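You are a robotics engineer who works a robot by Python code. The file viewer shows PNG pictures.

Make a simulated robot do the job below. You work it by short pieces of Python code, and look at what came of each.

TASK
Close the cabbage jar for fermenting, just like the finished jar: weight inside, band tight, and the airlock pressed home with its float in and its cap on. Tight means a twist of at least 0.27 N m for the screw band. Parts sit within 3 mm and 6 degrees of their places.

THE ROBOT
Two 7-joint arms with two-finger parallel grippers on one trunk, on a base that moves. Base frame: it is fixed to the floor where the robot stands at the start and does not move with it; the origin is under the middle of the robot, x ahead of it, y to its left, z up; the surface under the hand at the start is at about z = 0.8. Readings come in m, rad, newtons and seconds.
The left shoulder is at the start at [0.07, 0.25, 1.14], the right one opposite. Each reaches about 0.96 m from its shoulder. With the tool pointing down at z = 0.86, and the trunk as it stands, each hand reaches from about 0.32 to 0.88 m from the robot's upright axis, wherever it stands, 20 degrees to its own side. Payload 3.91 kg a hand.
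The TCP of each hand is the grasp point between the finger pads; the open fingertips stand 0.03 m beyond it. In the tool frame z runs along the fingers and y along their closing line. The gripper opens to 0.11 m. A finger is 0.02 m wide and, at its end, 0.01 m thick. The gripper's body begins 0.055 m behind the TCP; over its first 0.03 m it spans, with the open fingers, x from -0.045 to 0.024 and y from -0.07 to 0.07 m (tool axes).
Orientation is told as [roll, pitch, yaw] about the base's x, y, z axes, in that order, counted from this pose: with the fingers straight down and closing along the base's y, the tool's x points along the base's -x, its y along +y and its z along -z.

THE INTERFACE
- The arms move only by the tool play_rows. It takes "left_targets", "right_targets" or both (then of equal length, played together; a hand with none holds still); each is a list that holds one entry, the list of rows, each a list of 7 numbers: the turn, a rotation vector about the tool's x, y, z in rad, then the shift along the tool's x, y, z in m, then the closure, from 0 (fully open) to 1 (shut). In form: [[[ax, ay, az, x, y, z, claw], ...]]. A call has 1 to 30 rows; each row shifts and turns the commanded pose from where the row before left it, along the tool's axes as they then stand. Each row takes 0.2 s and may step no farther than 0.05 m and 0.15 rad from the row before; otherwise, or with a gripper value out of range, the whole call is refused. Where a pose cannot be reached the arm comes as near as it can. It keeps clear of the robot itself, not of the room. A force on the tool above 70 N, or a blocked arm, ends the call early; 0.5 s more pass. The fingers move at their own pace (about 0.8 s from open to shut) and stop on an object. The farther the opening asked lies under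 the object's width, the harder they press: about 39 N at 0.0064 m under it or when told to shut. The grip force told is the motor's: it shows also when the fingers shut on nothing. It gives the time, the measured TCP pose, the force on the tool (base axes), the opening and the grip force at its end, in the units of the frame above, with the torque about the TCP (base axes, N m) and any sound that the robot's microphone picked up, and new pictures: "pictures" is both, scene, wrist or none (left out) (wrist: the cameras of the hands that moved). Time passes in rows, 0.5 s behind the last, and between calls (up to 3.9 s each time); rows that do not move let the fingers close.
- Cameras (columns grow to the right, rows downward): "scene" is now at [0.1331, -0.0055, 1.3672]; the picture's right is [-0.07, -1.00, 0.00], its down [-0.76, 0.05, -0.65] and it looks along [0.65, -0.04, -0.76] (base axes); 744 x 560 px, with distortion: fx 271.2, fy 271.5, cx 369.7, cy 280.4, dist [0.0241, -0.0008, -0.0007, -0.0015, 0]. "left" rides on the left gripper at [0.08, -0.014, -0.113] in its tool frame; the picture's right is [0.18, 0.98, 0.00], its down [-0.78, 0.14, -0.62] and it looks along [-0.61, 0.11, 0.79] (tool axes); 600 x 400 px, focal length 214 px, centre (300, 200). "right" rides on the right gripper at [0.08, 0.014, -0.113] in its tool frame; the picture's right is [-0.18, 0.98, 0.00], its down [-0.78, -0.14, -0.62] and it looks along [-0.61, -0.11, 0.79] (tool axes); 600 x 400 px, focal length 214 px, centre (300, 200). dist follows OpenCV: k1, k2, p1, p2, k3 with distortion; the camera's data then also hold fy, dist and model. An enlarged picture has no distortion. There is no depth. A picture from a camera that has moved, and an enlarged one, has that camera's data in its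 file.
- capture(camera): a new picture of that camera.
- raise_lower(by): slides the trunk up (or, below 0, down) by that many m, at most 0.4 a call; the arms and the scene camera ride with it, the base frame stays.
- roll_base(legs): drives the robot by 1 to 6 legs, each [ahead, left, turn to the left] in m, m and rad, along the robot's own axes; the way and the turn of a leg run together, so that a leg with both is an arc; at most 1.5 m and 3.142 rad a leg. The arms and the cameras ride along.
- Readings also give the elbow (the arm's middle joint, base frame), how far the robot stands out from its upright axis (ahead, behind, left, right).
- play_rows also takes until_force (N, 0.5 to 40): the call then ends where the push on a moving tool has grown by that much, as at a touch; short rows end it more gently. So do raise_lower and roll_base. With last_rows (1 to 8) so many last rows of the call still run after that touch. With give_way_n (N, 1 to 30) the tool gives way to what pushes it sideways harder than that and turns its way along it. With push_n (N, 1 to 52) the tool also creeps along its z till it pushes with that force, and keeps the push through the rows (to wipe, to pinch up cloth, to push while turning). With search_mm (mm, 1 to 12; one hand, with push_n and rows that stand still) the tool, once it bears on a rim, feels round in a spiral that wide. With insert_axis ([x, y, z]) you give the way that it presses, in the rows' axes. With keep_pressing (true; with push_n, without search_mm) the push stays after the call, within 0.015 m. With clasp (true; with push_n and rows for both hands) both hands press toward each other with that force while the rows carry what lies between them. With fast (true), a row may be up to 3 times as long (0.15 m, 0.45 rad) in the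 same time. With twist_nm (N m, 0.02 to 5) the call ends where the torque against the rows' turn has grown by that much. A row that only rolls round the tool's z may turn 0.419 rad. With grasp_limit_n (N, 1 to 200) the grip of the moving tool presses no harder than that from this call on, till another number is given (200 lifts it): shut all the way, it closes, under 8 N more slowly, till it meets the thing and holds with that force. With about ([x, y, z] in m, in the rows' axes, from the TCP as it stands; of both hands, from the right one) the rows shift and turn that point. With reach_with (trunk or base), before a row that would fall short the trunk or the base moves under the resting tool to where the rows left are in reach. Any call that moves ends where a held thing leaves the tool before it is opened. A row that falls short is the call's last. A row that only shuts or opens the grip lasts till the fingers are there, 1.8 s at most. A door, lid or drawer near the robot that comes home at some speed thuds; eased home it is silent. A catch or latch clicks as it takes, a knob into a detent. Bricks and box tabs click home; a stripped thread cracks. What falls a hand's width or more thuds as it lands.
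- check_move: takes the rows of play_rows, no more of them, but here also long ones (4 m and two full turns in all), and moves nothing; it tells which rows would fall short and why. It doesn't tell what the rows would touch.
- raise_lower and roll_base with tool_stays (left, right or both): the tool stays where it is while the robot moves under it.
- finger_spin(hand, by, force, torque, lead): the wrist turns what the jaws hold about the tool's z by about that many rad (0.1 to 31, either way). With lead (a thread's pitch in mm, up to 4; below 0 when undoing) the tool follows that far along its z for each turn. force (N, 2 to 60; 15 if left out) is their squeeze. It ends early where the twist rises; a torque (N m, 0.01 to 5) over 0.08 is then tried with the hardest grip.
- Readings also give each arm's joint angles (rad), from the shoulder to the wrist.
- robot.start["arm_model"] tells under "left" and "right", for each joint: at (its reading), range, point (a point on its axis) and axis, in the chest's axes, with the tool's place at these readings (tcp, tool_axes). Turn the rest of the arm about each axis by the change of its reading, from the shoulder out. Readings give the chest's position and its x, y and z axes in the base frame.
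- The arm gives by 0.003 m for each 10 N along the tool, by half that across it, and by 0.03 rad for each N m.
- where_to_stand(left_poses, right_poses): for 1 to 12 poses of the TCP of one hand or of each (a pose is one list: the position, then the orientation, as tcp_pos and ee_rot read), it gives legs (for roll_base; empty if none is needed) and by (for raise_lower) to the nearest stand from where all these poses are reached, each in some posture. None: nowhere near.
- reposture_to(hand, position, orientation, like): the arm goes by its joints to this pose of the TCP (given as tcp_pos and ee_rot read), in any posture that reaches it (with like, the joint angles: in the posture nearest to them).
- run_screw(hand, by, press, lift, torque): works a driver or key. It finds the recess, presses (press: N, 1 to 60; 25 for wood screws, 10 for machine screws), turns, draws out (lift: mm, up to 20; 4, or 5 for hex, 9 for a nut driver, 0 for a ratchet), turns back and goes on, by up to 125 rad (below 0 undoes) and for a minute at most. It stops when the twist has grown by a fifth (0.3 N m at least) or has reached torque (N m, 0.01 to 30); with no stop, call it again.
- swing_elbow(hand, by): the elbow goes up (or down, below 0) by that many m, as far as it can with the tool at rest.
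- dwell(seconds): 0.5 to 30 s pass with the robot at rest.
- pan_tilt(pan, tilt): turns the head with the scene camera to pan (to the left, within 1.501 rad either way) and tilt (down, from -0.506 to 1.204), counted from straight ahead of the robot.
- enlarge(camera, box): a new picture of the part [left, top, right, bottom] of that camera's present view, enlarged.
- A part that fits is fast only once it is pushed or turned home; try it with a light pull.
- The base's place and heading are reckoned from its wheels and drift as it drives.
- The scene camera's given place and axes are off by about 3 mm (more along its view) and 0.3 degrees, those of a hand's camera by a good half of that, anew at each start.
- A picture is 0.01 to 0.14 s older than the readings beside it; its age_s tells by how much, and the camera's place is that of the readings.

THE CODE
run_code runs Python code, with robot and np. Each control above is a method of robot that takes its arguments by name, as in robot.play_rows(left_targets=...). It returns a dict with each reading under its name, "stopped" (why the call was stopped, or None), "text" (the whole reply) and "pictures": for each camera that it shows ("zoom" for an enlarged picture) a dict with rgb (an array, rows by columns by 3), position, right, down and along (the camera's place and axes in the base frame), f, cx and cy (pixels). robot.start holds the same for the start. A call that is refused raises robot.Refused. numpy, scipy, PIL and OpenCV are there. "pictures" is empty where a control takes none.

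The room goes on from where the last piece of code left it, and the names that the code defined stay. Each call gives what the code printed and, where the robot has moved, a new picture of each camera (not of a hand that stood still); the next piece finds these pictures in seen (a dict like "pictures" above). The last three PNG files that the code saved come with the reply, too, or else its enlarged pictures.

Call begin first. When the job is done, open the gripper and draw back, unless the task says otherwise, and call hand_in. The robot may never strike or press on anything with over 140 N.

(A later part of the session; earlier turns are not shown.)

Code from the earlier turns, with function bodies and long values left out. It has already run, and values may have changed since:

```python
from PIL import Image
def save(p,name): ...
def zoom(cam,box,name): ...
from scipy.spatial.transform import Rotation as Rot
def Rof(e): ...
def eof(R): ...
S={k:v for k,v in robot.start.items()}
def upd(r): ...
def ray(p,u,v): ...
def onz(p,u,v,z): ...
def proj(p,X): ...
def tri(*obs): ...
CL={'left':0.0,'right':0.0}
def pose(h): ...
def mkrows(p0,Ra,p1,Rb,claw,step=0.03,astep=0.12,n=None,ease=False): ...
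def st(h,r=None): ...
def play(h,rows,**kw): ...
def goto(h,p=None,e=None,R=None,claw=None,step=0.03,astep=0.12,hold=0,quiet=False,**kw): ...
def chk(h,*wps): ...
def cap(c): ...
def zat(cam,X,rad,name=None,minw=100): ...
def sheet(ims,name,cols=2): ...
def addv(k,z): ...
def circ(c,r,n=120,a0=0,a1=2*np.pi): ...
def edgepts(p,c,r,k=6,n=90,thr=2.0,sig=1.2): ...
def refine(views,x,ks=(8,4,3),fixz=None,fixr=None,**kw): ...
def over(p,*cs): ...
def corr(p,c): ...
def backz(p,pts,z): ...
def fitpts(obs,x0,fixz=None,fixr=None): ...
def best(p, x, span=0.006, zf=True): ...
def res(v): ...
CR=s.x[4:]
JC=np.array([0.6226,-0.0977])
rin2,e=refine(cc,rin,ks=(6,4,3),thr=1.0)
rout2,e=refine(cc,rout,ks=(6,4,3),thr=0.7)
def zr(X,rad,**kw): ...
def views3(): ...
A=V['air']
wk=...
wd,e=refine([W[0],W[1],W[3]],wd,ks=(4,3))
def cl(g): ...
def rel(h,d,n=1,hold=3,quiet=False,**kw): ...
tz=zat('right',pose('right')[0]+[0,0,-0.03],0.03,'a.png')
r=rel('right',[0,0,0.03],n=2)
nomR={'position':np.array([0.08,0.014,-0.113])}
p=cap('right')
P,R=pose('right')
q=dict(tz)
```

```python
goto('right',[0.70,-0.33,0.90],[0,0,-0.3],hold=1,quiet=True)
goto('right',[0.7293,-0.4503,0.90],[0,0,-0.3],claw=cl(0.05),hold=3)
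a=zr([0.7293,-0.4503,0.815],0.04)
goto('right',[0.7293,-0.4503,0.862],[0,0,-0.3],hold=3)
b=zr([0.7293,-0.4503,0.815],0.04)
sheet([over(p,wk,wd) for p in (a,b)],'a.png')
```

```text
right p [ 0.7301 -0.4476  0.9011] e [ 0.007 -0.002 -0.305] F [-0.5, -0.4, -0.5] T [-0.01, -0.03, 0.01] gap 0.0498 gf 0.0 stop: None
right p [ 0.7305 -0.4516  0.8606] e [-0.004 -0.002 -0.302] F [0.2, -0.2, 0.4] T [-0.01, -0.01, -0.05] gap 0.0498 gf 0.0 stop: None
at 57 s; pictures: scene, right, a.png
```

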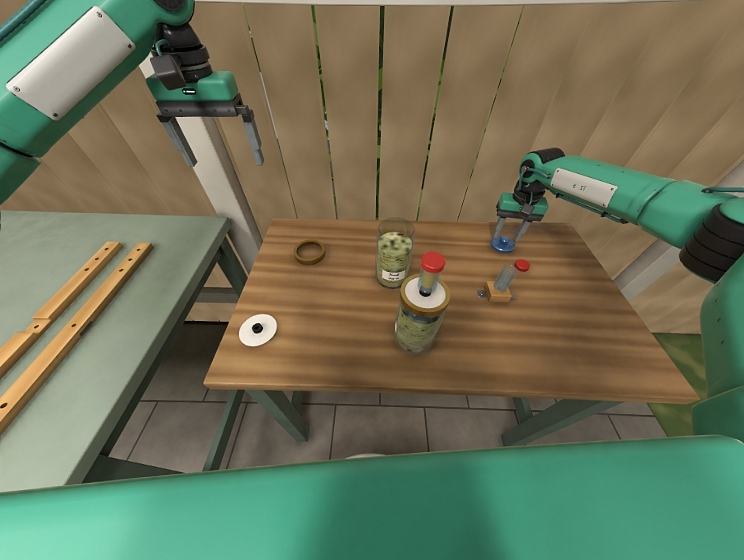

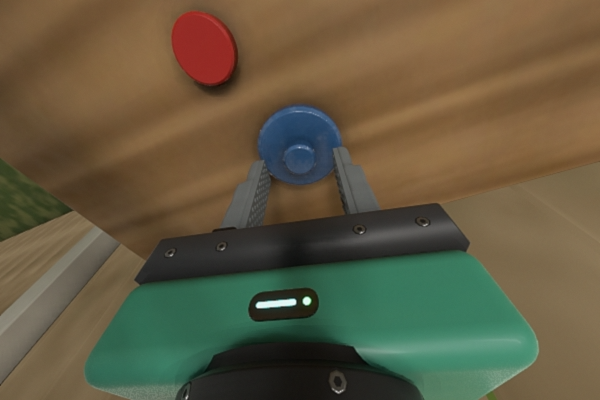

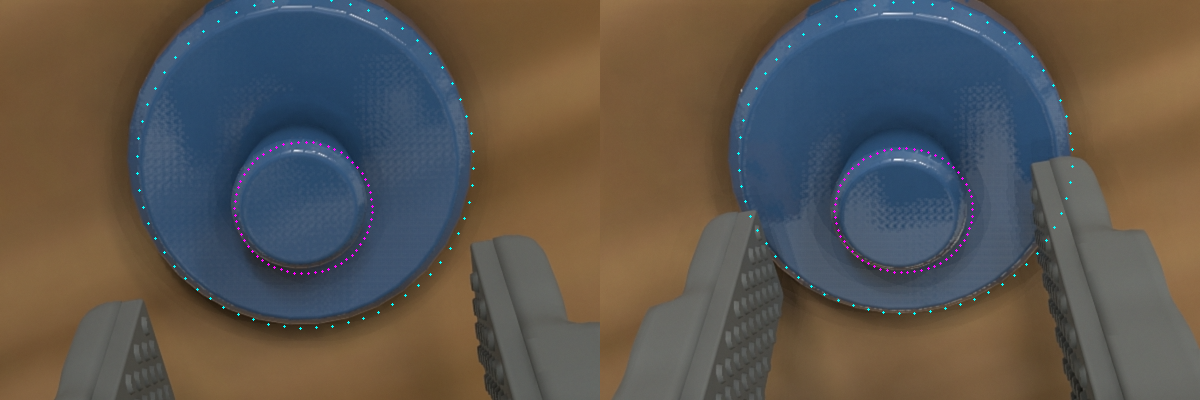

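```python
def meas(h): return np.array(S[h+'_tcp_pos'],float),Rof(S[h+'_ee_rot'])
K={}
def resync(h,n=1):
    p,R=meas(h); K[h]={'p':p,'R':R,'n':n,'nr':n,'last':p.copy()}
resync('left');resync('right')
def pose(h): return K[h]['p'].copy(),K[h]['R'].copy()
def fuse(h):
    k=K[h];p,R=meas(h)
    if np.linalg.norm(p-k['last'])<0.0004: return
    k['last']=p.copy()
    if np.linalg.norm(S[h+'_wrist_force'][:2])>3 or not(-7<S[h+'_wrist_force'][2]<2.5): return
    dr=Rot.from_matrix(k['R'].T@R).as_rotvec()
    if np.linalg.norm(p-k['p'])>0.006 or np.linalg.norm(dr)>0.025:
        print('  resync',h,p-k['p'],dr); resync(h); return
    k['n']=min(k['n']+1,5);k['nr']=min(k['nr']+1,7)
    k['p']=k['p']+(p-k['p'])/k['n']; k['R']=k['R']@Rot.from_rotvec(dr/k['nr']).as_matrix()
def play(h,rows,**kw):
    r=None;k=K[h]
    for i in range(0,len(rows),30):
        ch=rows[i:i+30]; p0,Ra=pose(h)
        r=upd(robot.play_rows(**{h+'_targets':[ch]},**kw))
        p,R=p0.copy(),Ra.copy()
        for w in ch: p=p+R@np.array(w[3:6]); R=R@Rot.from_rotvec(w[:3]).as_matrix()
        turned=np.linalg.norm(Rot.from_matrix(Ra.T@R).as_rotvec())>0.03
        if any(x in kw for x in('search_mm','give_way_n','about','reach_with')) or (r['stopped'] and turned): resync(h)
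        elif r['stopped'] or 'push_n' in kw:
            d=(p-p0) if 'push_n' not in kw else Ra[:,2]
            d=d/max(np.linalg.norm(d),1e-9); b=p0 if 'push_n' not in kw else p
            k['p']=b+d*((meas(h)[0]-b)@d); k['R']=R; k['n']=min(k['n'],2)
        else: k['p'],k['R']=p,R
        k=K[h]
        if 'sound' in r['text'].lower() or 'heard' in r['text'].lower():
            print([l for l in r['text'].split('\n') if 'sound' in l.lower() or 'heard' in l.lower()])
        if r['stopped']: break
    if not r['stopped']: fuse(h)
    return r
def st(h,r=None):
    print(h,'p',np.array(S[h+'_tcp_pos']),'e',np.array(S[h+'_ee_rot']),'| est',K[h]['p'],eof(K[h]['R']).round(3),'| F',S[h+'_wrist_force'],'T',S[h+'_wrist_torque'],'gap',S[h+'_finger_gap'],'gf',S[h+'_grip_force'],'stop:',S['stopped'])
def grip(h,g,n=3,**kw):
    CL[h]=cl(g); r=play(h,[[0]*6+[CL[h]]]*n,**kw); st(h); return r
goto('right',[0.7293,-0.4508,0.852],[0,0,-0.3],hold=2)
goto('right',[0.7293,-0.4508,0.8425],[0,0,-0.3],step=0.003,until_force=4,hold=2)
grip('right',0.0,n=4,grasp_limit_n=25)
a=zr([0.7293,-0.4503,0.815],0.04,name='a.png')
```

```text
right p [ 0.7283 -0.45    0.8513] e [ 0.006  0.001 -0.297] | est [ 0.7288 -0.4504  0.8517] [ 0.003  0.001 -0.299] | F [-0.5, -0.2, 0.1] T [-0.01, 0.02, 0.01] gap 0.0498 gf 0.0 stop: None
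right p [ 0.7273 -0.4523  0.8441] e [ 0.005 -0.001 -0.297] | est [ 0.7293 -0.4508  0.8425] [ 0.   0.  -0.3] | F [-0.7, 1.1, 2.8] T [-0.06, 0.02, 0.02] gap 0.0495 gf 0.1 stop: None
right p [ 0.7272 -0.4523  0.844 ] e [ 0.001 -0.001 -0.296] | est [ 0.7293 -0.4508  0.8425] [ 0.   0.  -0.3] | F [-1.0, 0.3, 3.1] T [-0.01, 0.0, 0.03] gap 0.0249 gf 22.0 stop: None
at 61 s; pictures: scene, right, a.png
```

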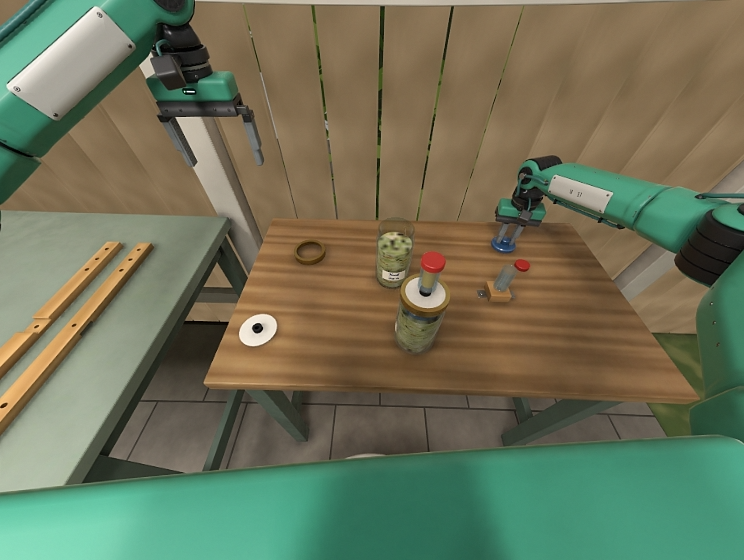

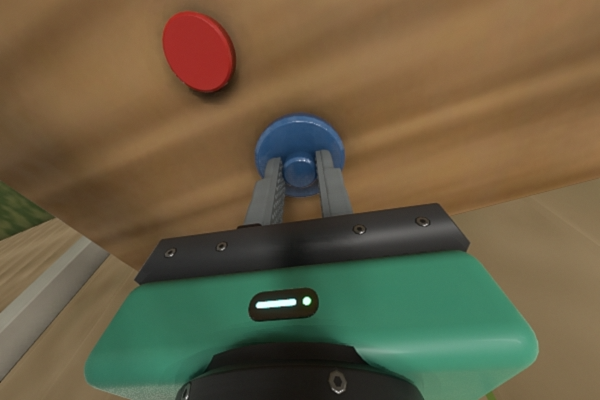

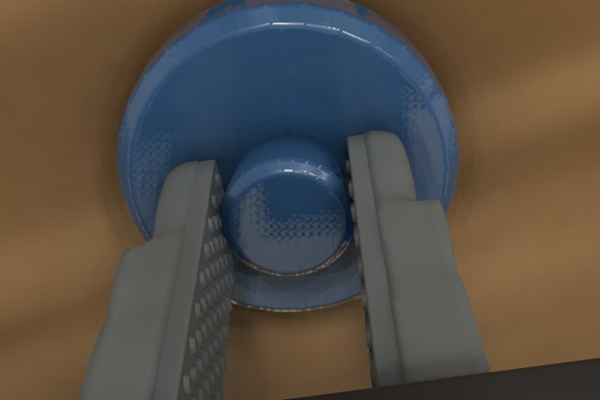

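```python
goto('right',[0.7293,-0.4508,0.87],step=0.01,hold=4);print(S['right_mean force'])
goto('right',[0.7293,-0.4508,1.05],quiet=True)
goto('right',[*JC,1.05],[0,0,-0.3],hold=3)
a=zr([*JC,0.985],0.05)
goto('right',[*JC,1.025],[0,0,-0.3],hold=3)
b=zr([*JC,0.975],0.05)
P=pose('right')[0]
sheet([a,over(b,rin2,rout2,[P[0],P[1],P[2]-0.037,0.0355])],'a.png')
```

```text
right p [ 0.7273 -0.4521  0.8704] e [ 0.002  0.004 -0.297] | est [ 0.7293 -0.4508  0.8704] [ 0.   0.  -0.3] | F [0.2, -0.3, 0.0] T [0.0, 0.02, 0.01] gap 0.0 gf 0.1 stop: stopped in row 7 (right hand): the held thing left the tool; the commanded pose is now the measured one
[-0.23, -0.12, -0.27]
right p [ 0.6213 -0.0997  1.0522] e [ 0.002  0.004 -0.297] | est [ 0.6223 -0.0982  1.0506] [ 0.     0.001 -0.299] | F [0.7, 0.8, 0.3] T [0.01, 0.02, -0.03] gap 0.0 gf 0.1 stop: None
right p [ 0.6202 -0.1001  1.0265] e [ 0.002  0.004 -0.297] | est [ 0.6221 -0.0982  1.0253] [ 0.     0.001 -0.299] | F [-0.2, -0.3, 0.0] T [0.01, -0.02, 0.04] gap 0.0 gf 0.1 stop: None
at 70 s; pictures: scene, right, a.png
```

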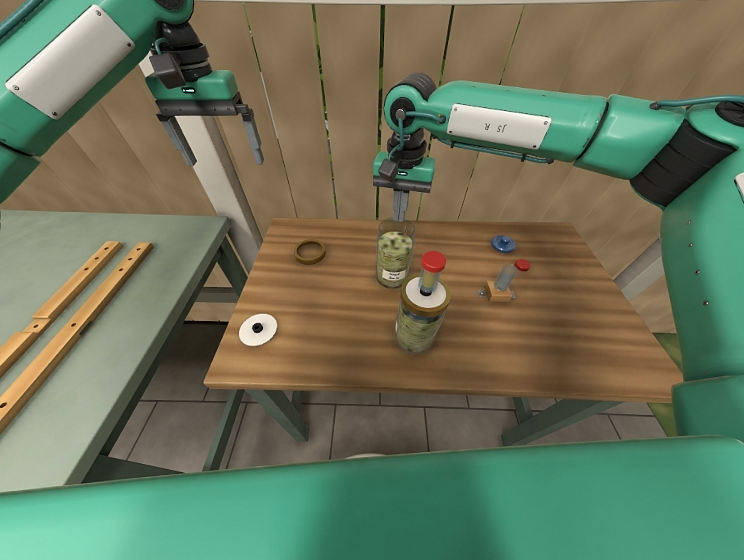

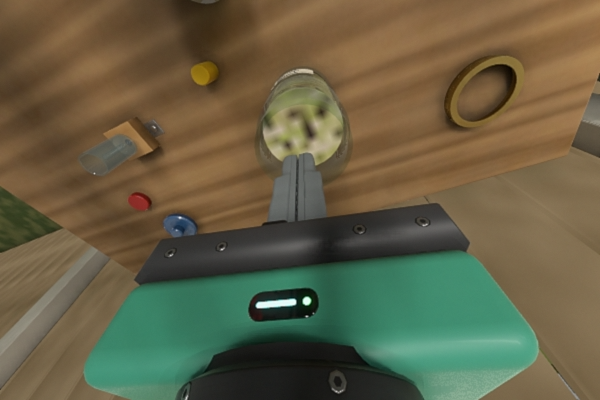

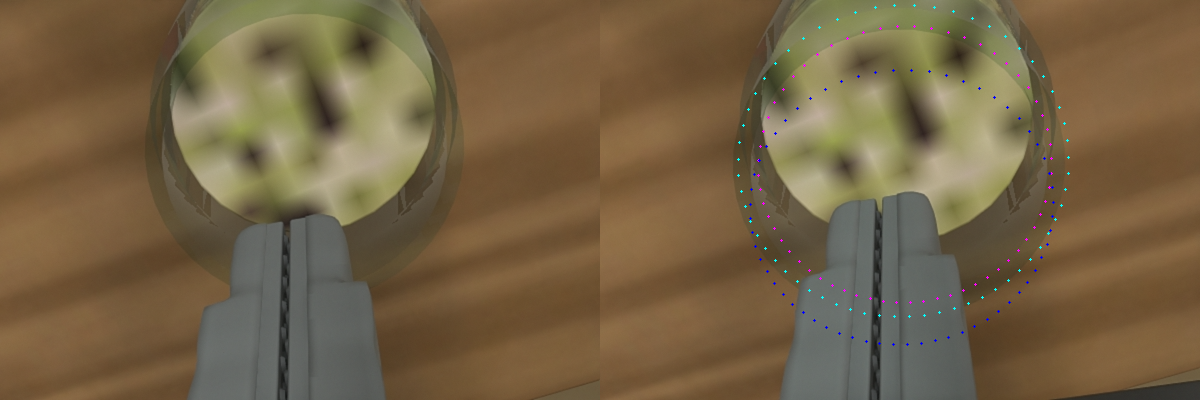

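```python
class Abort(Exception): pass
_play=play
LAST={}
def play(h,rows,**kw):
    r=_play(h,rows,**kw); LAST['r']=r
    if r['stopped'] and ('left the tool' in r['stopped'] or not any(x in kw for x in('until_force','twist_nm','push_n'))):
        st(h); print('\n'.join(l for l in r['text'].split('\n') if not l.startswith(('left_','right_','chest','trunk','robot x','stands','head')))); raise Abort(r['stopped'])
    return r
goto('right',[*JC,1.06],quiet=True,claw=cl(0.07))
goto('right',[0.70,-0.40,1.06],quiet=True)
goto('right',[0.70,-0.42,0.93],[0,0,-0.3],hold=2)
a=zr([0.7293,-0.4503,0.815],0.04)
# tilted look
goto('right',[0.67,-0.43,0.885],[0,-0.5,-0.3],hold=2)
b=zr([0.7293,-0.4503,0.815],0.03)
c=zat('scene',[0.7293,-0.4503,0.815],0.04)
sheet([over(a,wk,wd),b,c],'a.png',3)
```

```text
right p [ 0.7001 -0.4199  0.9287] e [ 0.001 -0.001 -0.296] | est [ 0.7    -0.42    0.9297] [ 0.    -0.    -0.299] | F [-0.1, -0.1, 0.6] T [0.01, -0.01, 0.02] gap 0.0699 gf 0.1 stop: None
right p [ 0.669  -0.4311  0.886 ] e [-0.002 -0.499 -0.299] | est [ 0.6698 -0.4302  0.8852] [-0.  -0.5 -0.3] | F [0.3, 0.2, -0.1] T [0.0, 0.01, 0.0] gap 0.0699 gf 0.0 stop: None
at 77 s; pictures: scene, right
```

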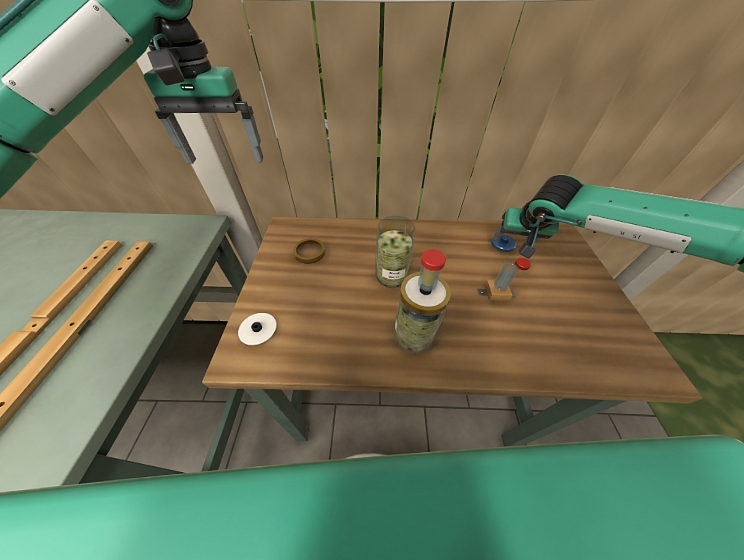

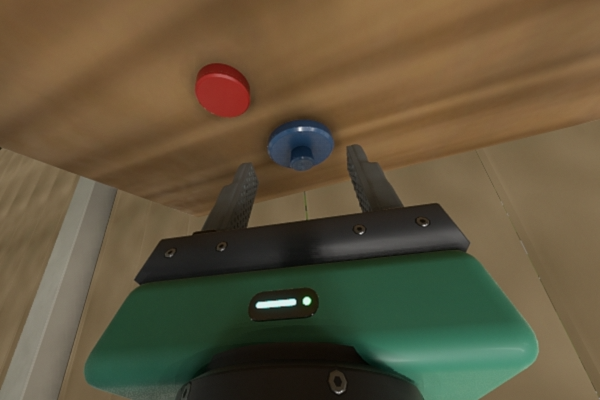

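View /workdir/runs/start0/a.png

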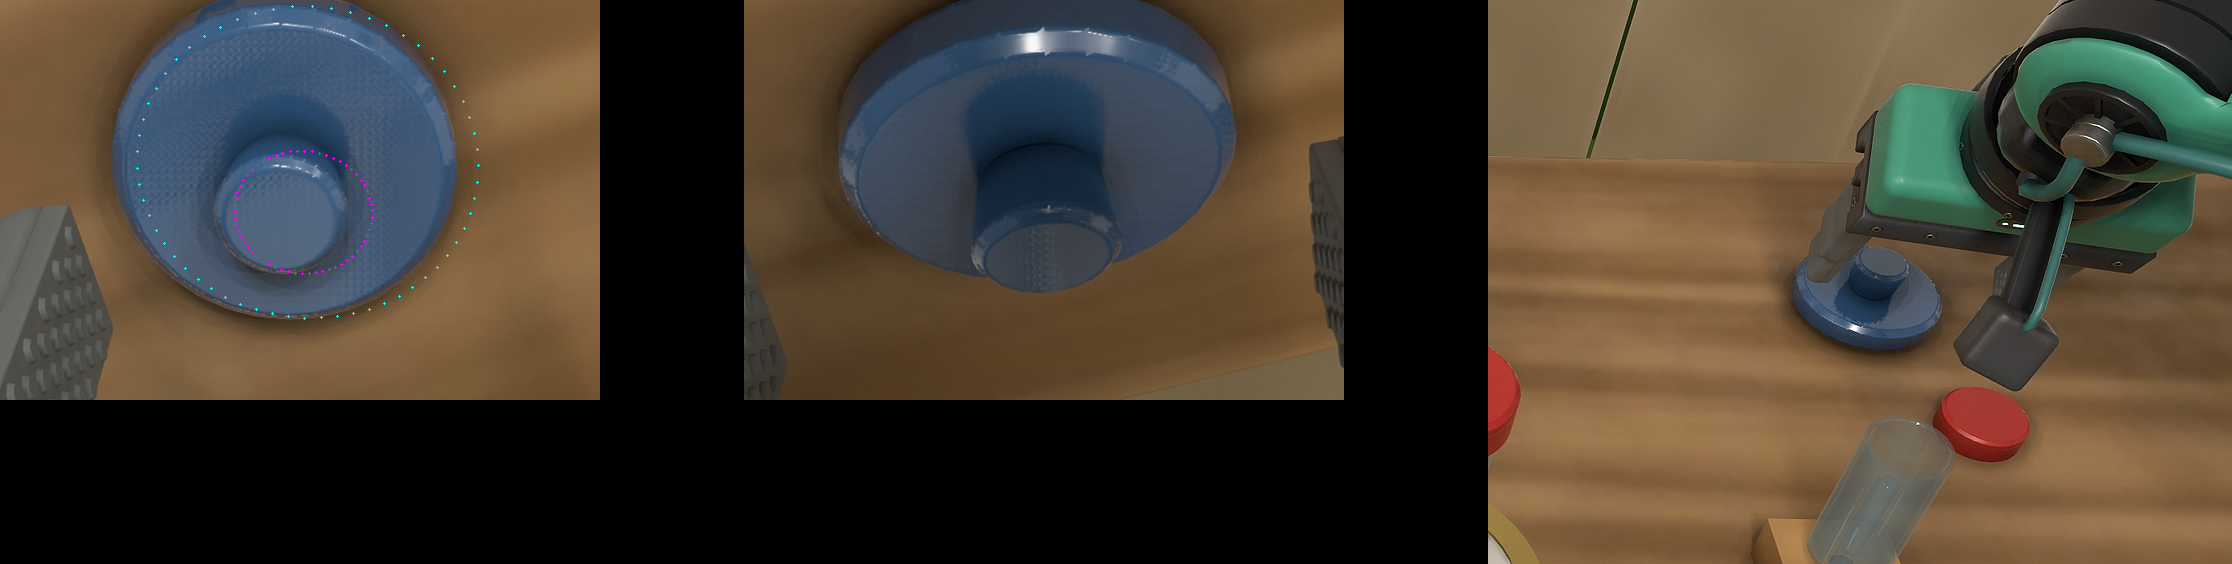

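```python
import os,time
_n=[0]
def show(ims,cols=2):
    _n[0]+=1; sheet(ims,f'v{_n[0]}.png',cols)
wk2,e=fitpts([(a,[(214,212),(347,208),(280,275)]),(b,[(227,248),(379,245),(300,293)])],wk);print(wk2,e)
wb,e=fitpts([(b,[(304,143),(235,185),(366,180),(260,153),(345,155)])],[*wk2[:2],0.81,0.013],fixr=0.013,fixz=0.8115);print(wb,e)
kt,e=fitpts([(a,[(228,220),(335,218),(281,171),(280,271)]),(b,[(239,258),(369,254),(304,223),(300,292)])],wk);print(kt,e)
WP=kt[:2].copy()
goto('right',[0.70,-0.43,0.92],[0,0,-0.3],quiet=True)
goto('right',[*WP,0.90],[0,0,-0.3],claw=cl(0.04),hold=2)
a2=zr([*WP,0.815],0.04)
goto('right',[*WP,0.862],[0,0,-0.3],hold=2)
b2=zr([*WP,0.815],0.04)
show([over(p,kt,[*kt[:2],0.8085,0.0355]) for p in (a,b,a2,b2)])
```

```text
[ 0.7251 -0.4518  0.8285  0.0125] 0.8174240376042585
[ 0.7309 -0.4531  0.8115  0.013 ] 0.9523599858014642
[ 0.7258 -0.4518  0.829   0.0107] 0.763319611468883
right p [ 0.7273 -0.4526  0.8993] e [ 0.     0.003 -0.297] | est [ 0.7261 -0.452   0.8999] [-0.   0.  -0.3] | F [0.1, -0.3, -0.2] T [0.02, 0.01, 0.0] gap 0.04 gf 0.2 stop: None
right p [ 0.7263 -0.4531  0.8625] e [-0.001  0.001 -0.298] | est [ 0.7259 -0.4521  0.8621] [-0.   0.  -0.3] | F [0.4, 1.9, -0.6] T [0.0, 0.02, -0.01] gap 0.04 gf 0.1 stop: None
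at 81 s; pictures: scene, right, v1.png
```

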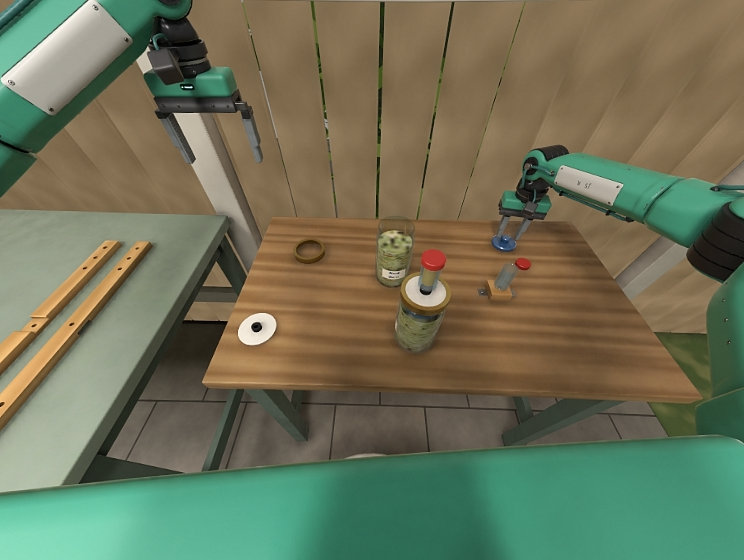

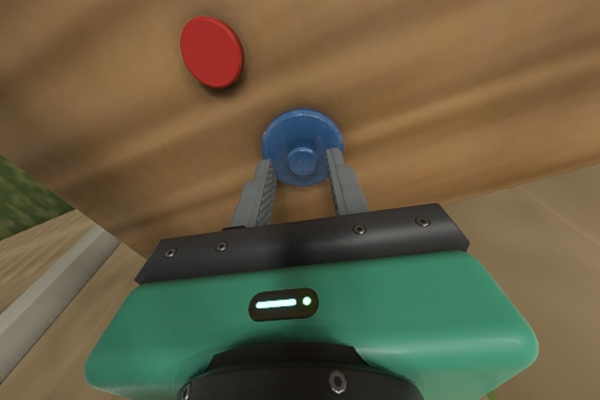

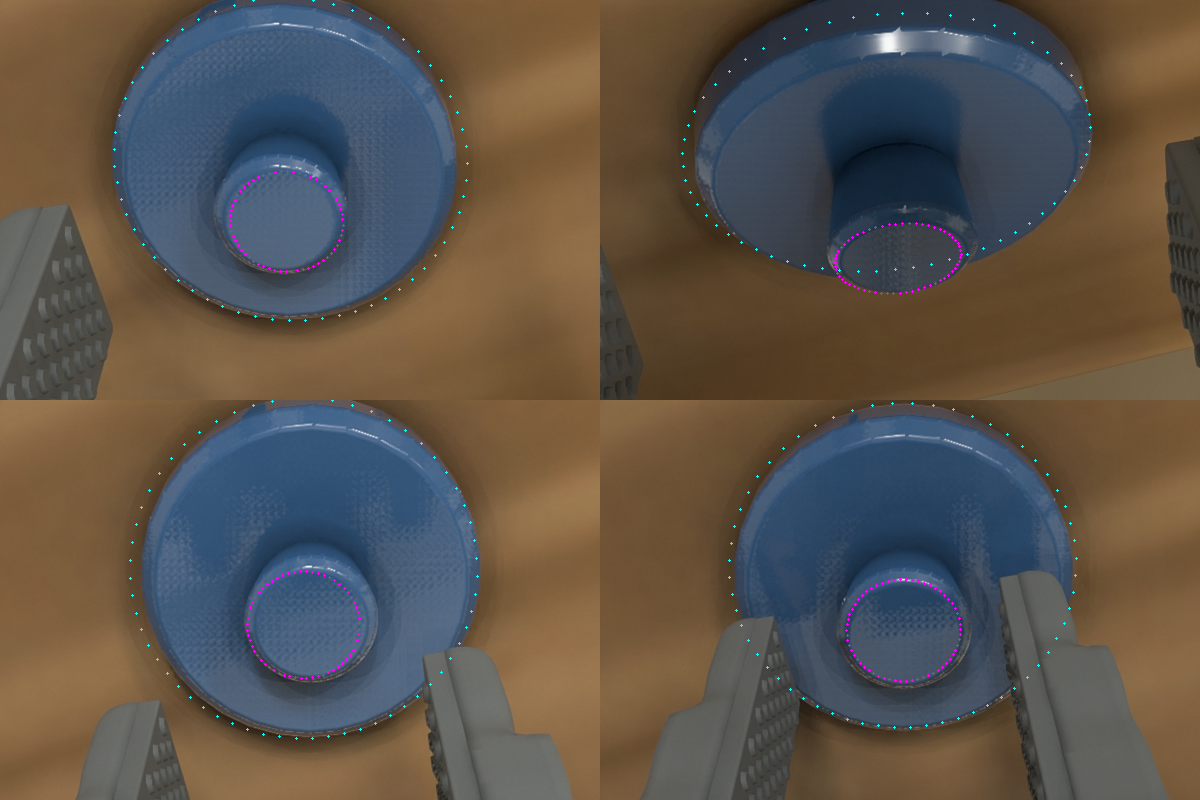

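```python
goto('right',[0.7262,-0.4515,0.8445],[0,0,-0.3],step=0.003,until_force=4,hold=3)
grip('right',0.0,n=6,grasp_limit_n=200)
a=zr([*WP,0.815],0.04)
rel('right',[0,0,0.004],n=2,hold=5)
b=zr([*WP,0.819],0.04)
r=upd(robot.dwell(seconds=3));st('right');print(r['right_mean force'],r['stopped'])
c=zr([*WP,0.819],0.04)
d=zat('scene',[*WP,0.815],0.04)
show([a,b,c,d])
```

```text
right p [ 0.7257 -0.4514  0.8448] e [ 0.001  0.    -0.298] | est [ 0.7261 -0.4515  0.8446] [ 0.   0.  -0.3] | F [-0.7, -0.1, 0.3] T [-0.02, 0.02, -0.06] gap 0.04 gf 0.1 stop: None
right p [ 0.7259 -0.4517  0.8446] e [ 0.001  0.002 -0.298] | est [ 0.7261 -0.4515  0.8446] [ 0.     0.    -0.299] | F [1.1, 0.4, 0.8] T [0.0, 0.01, -0.01] gap 0.0245 gf 39.0 stop: None
right p [ 0.7256 -0.4524  0.8488] e [ 0.001  0.002 -0.298] | est [ 0.726  -0.4517  0.8486] [ 0.     0.001 -0.299] | F [0.6, 0.5, -1.1] T [-0.04, -0.02, 0.0] gap 0.0245 gf 38.5 stop: None
   meanF [0.02, 0.36, -1.49]
right p [ 0.7256 -0.4525  0.8488] e [ 0.001  0.002 -0.298] | est [ 0.726  -0.4517  0.8486] [ 0.     0.001 -0.299] | F [0.0, 0.4, -1.2] T [-0.01, 0.03, -0.02] gap 0.0245 gf 39.0 stop: None
[0.03, 0.05, -1.41] None
at 90 s; pictures: scene, right, v2.png
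```

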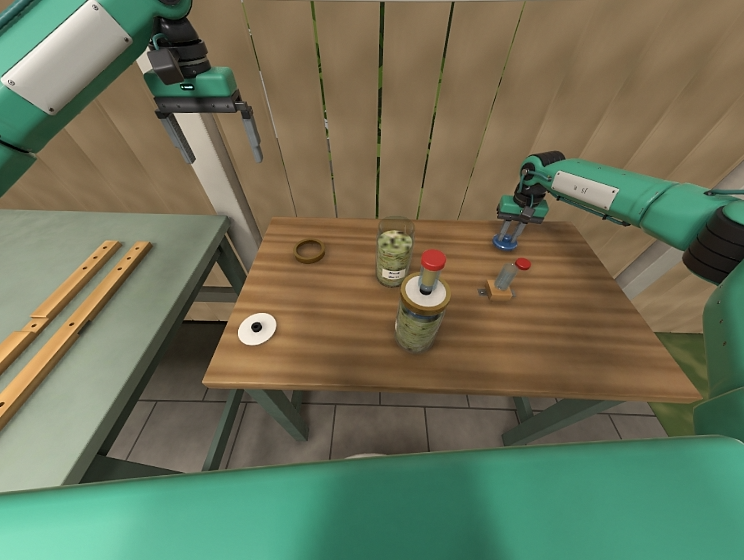

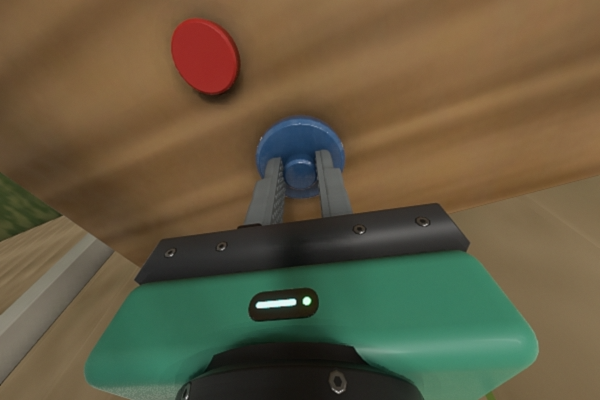

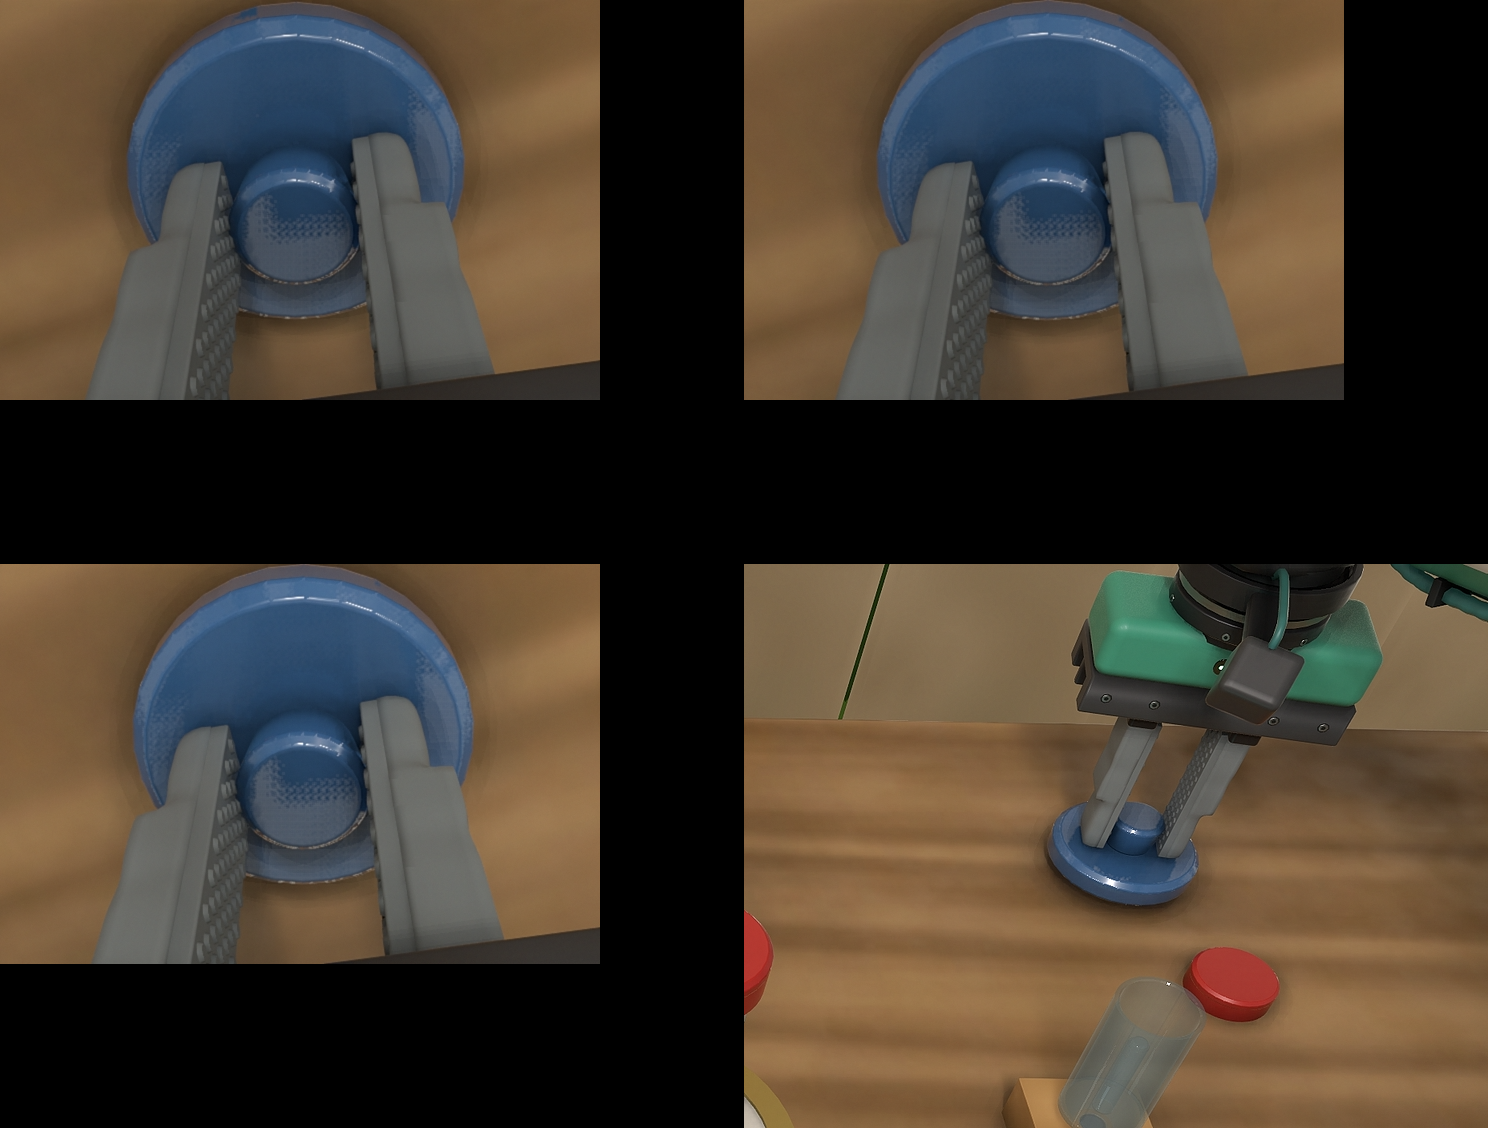

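```python
def zbox(cam,box): 
    z=robot.enlarge(camera=cam,box=box)['pictures']['zoom']
    return corr(z,CR) if cam=='right' else z
B=[240,105,360,185+0]
a=zbox('right',[225,100,375,200])
for d in ([0.01,0,0.002],[-0.02,0,0],[0.01,0.01,0],[0,-0.01,-0.002]): rel('right',d,n=1,hold=0,quiet=True)
rel('right',[0,0,0.004],n=1,hold=5)
b=zbox('right',[225,100,375,200])
dif=np.abs(np.asarray(a['rgb']).astype(int)-np.asarray(b['rgb'])).astype(np.uint8)
show([a,b,np.clip(dif.astype(int)*4,0,255)],3)
```

```text
right p [ 0.7254 -0.4517  0.854 ] e [-0.001  0.    -0.298] | est [ 0.7253 -0.4518  0.8534] [ 0.     0.001 -0.299] | F [-0.5, 0.3, -0.6] T [-0.02, 0.0, -0.03] gap 0.0245 gf 39.1 stop: None
   meanF [-0.21, -0.19, -1.43]
at 94 s; pictures: scene, right, v3.png
```

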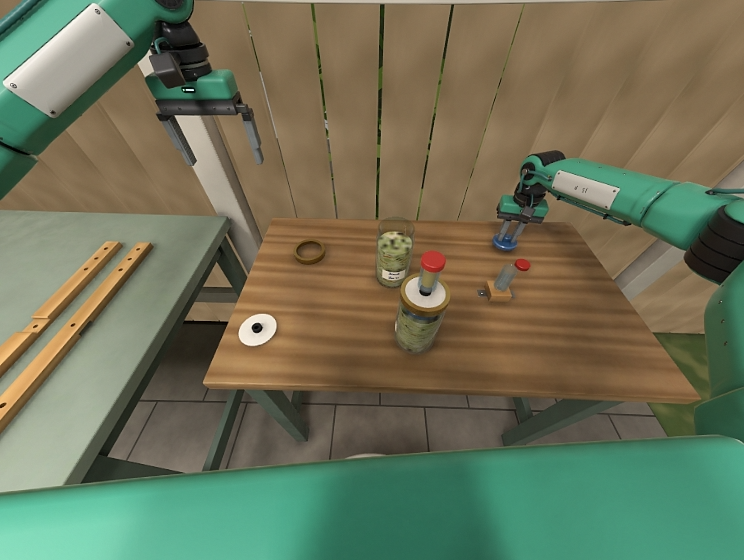

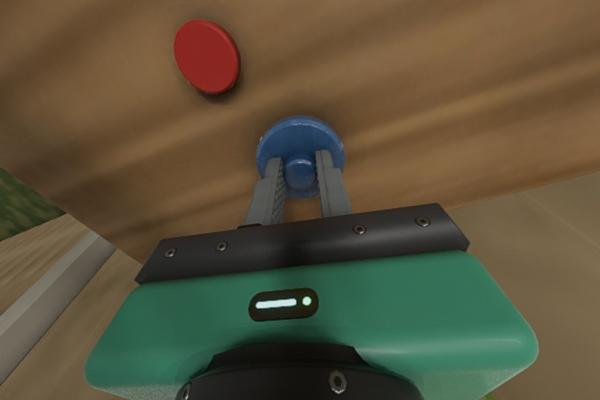

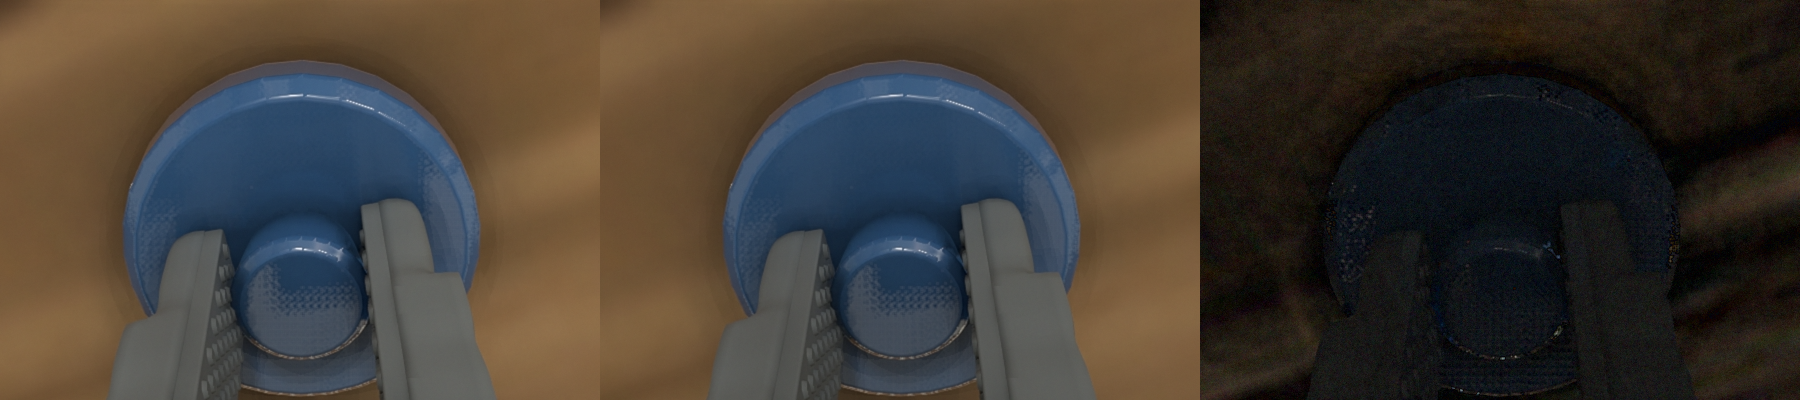

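```python
P,R=meas('right')
x,e=fitpts([(b,[(124,232),(481,232),(300,74),(300,396),(160,140),(440,135)])],[P[0],P[1],P[2]-0.036,0.0345],fixz=P[2]-0.036);print(x,e,R.T@(x[:3]-P))
x,e=fitpts([(b,[(239,298),(367,296),(302,359)])],[P[0],P[1],P[2]-0.0175,0.0125],fixz=P[2]-0.0175);print(x,e,R.T@(x[:3]-P))
goto('right',[0.7255,-0.4517,0.90],step=0.008,quiet=True)
goto('right',[0.70,-0.30,1.035],step=0.015,quiet=True)
goto('right',[*JC,1.04],[0,0,-0.3],step=0.015,hold=3)
a=zbox('right',[210,60,390,180+0])
c=zbox('right',[225,100,375,200])
d=zat('scene',[*JC,0.97],0.05)
P,R=meas('right')
show([over(a,rin2,rout2),c,d],3)
```

```text
[ 0.7259 -0.4504  0.818   0.0345] 0.12780931995780198 [-0.0001  0.0014  0.036 ]
[ 0.7259 -0.4503  0.8365  0.0115] 1.027256095697138e-07 [-0.0001  0.0015  0.0175]
right p [ 0.6244 -0.0976  1.0377] e [-0.001  0.    -0.298] | est [ 0.623  -0.0977  1.0395] [-0.  -0.  -0.3] | F [0.0, 0.0, -1.0] T [0.01, -0.02, -0.03] gap 0.0245 gf 39.0 stop: None
at 103 s; pictures: scene, right
```

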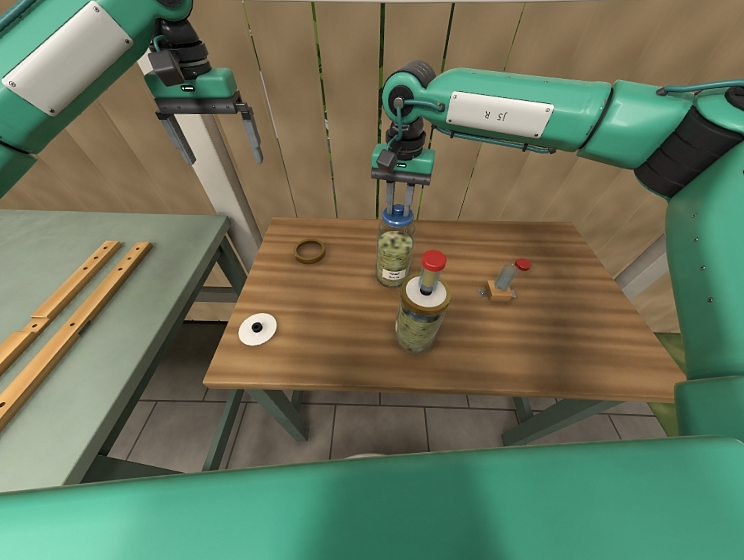

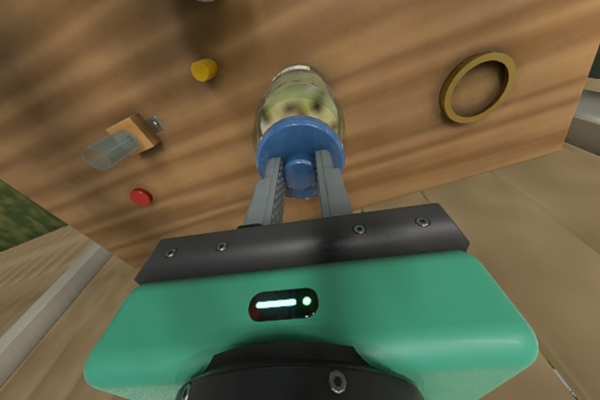

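```python
def sheet(ims,name,cols=2):
    ims=[np.asarray(i['rgb'] if isinstance(i,dict) else i).astype(np.uint8) for i in ims]
    H=max(i.shape[0] for i in ims);W=max(i.shape[1] for i in ims)
    while cols*W>1900: cols-=1
    rows=int(np.ceil(len(ims)/cols));o=np.zeros((rows*H,cols*W,3),np.uint8)
    for k,i in enumerate(ims): o[(k//cols)*H:(k//cols)*H+i.shape[0],(k%cols)*W:(k%cols)*W+i.shape[1]]=i
    Image.fromarray(o).save(name)
r=robot.capture(camera='right');print(r.keys())
p=r['pictures']['right'];P,R=meas('right')
print(R.T@(np.array(p['position'])-P),R.T@p['right'],R.T@p['down'],R.T@p['along'])
p=robot.start['pictures']['right'];P=np.array(robot.start['right_tcp_pos']);R=Rof(robot.start['right_ee_rot'])
print(R.T@(np.array(p['position'])-P),R.T@p['right'],R.T@p['down'],R.T@p['along'])
p=robot.start['pictures']['left'];P=np.array(robot.start['left_tcp_pos']);R=Rof(robot.start['left_ee_rot'])
print(R.T@(np.array(p['position'])-P),R.T@p['right'],R.T@p['down'],R.T@p['along'])
show([over(a,rin2,rout2,[*JC,0.921,0.0416]),c,d],2)
```

```text
dict_keys(['stopped', 'text', 'taken', 'pictures'])
[ 0.0791  0.0144 -0.1144] [-0.1796  0.9837 -0.0012] [-0.7747 -0.1422 -0.616 ] [-0.6063 -0.1097  0.7877]
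[ 0.0791  0.0145 -0.113 ] [-0.1777  0.9841 -0.0013] [-0.7745 -0.1406 -0.6168] [-0.6072 -0.1086  0.7872]
[ 0.0812 -0.0152 -0.1135] [ 0.1774  0.9842 -0.0007] [-0.7763  0.1395 -0.6147] [-0.6049  0.1096  0.7887]
at 103 s; pictures: v5.png
```

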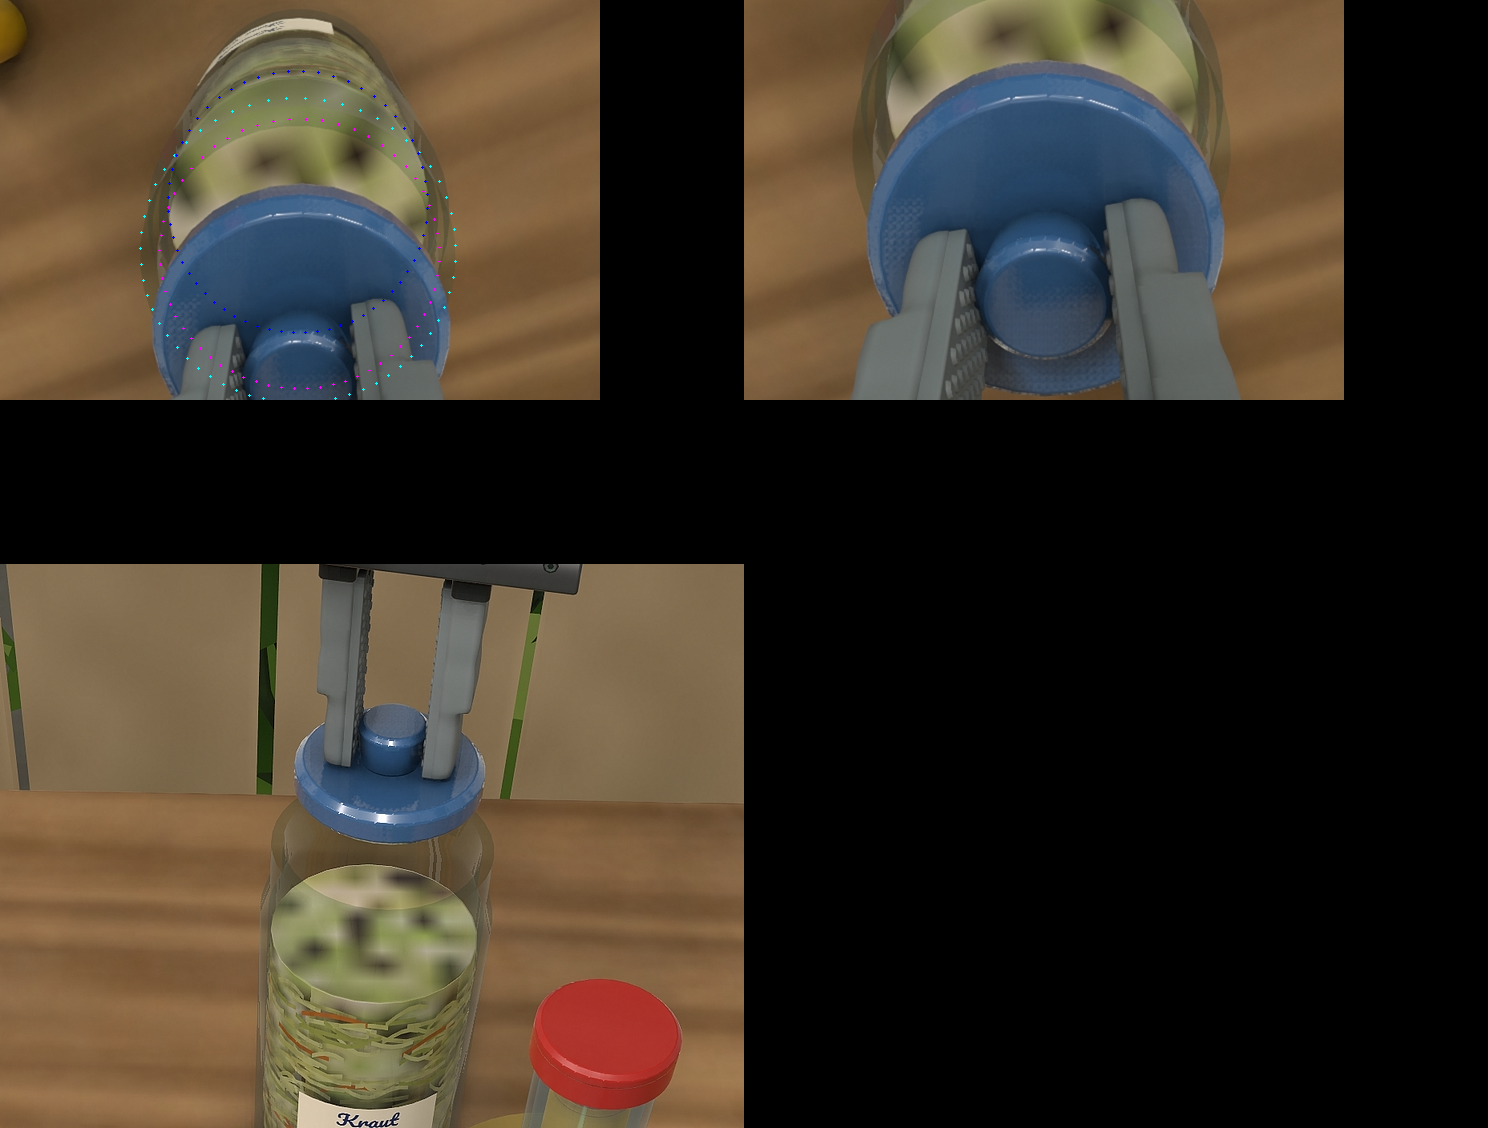

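```python
def ortho(M):
    u,_,vt=np.linalg.svd(M); return u@vt
NOM={'right':(np.array([0.08,0.014,-0.113]),ortho(np.array([[-0.178,0.984,0],[-0.7752,-0.1402,-0.6159],[-0.606,-0.1096,0.7878]]).T)),
     'left':(np.array([0.08,-0.014,-0.113]),ortho(np.array([[0.178,0.984,0],[-0.7752,0.1402,-0.6159],[-0.606,0.1096,0.7878]]).T))}
CC={'right':CR,'left':np.zeros(6)}
def intool(p,h):
    q=dict(p);q['position']=NOM[h][0];q['right'],q['down'],q['along']=NOM[h][1].T; return corr(q,CC[h])
q=intool(c,'right')
x,e=fitpts([(q,[(124,232),(481,232),(300,74),(300,396),(160,140),(440,135)])],[0,0,0.036,0.0345],fixz=0.036);print(x,e)
x,e=fitpts([(q,[(239,298),(367,296),(302,359)])],[0,0,0.0175,0.0125],fixz=0.0175);print(x,e)
print('tips',backz(q,[(222,230),(362,205)],0.032))
goto('right',[0.6226,-0.0980,1.022],[0,0,-0.3],step=0.006,hold=2)
a=zbox('right',[210,80,390,200]);d=zat('scene',[*JC,0.97],0.05)
show([over(a,rin2,rout2),d])
```

```text
[-0.0001 -0.0002  0.036   0.0346] 0.13009583911168732
[-0.0001 -0.0001  0.0175  0.0115] 2.9115074584306683e-08
tips [[ 0.0101 -0.0136  0.032 ]
 [ 0.0104  0.0128  0.032 ]]
right p [ 0.6235 -0.0985  1.021 ] e [-0.001  0.    -0.298] | est [ 0.6228 -0.0981  1.0218] [-0.  -0.  -0.3] | F [0.1, -0.9, -1.8] T [0.03, 0.01, 0.02] gap 0.0245 gf 38.8 stop: None
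at 104 s; pictures: scene, right, v6.png
```

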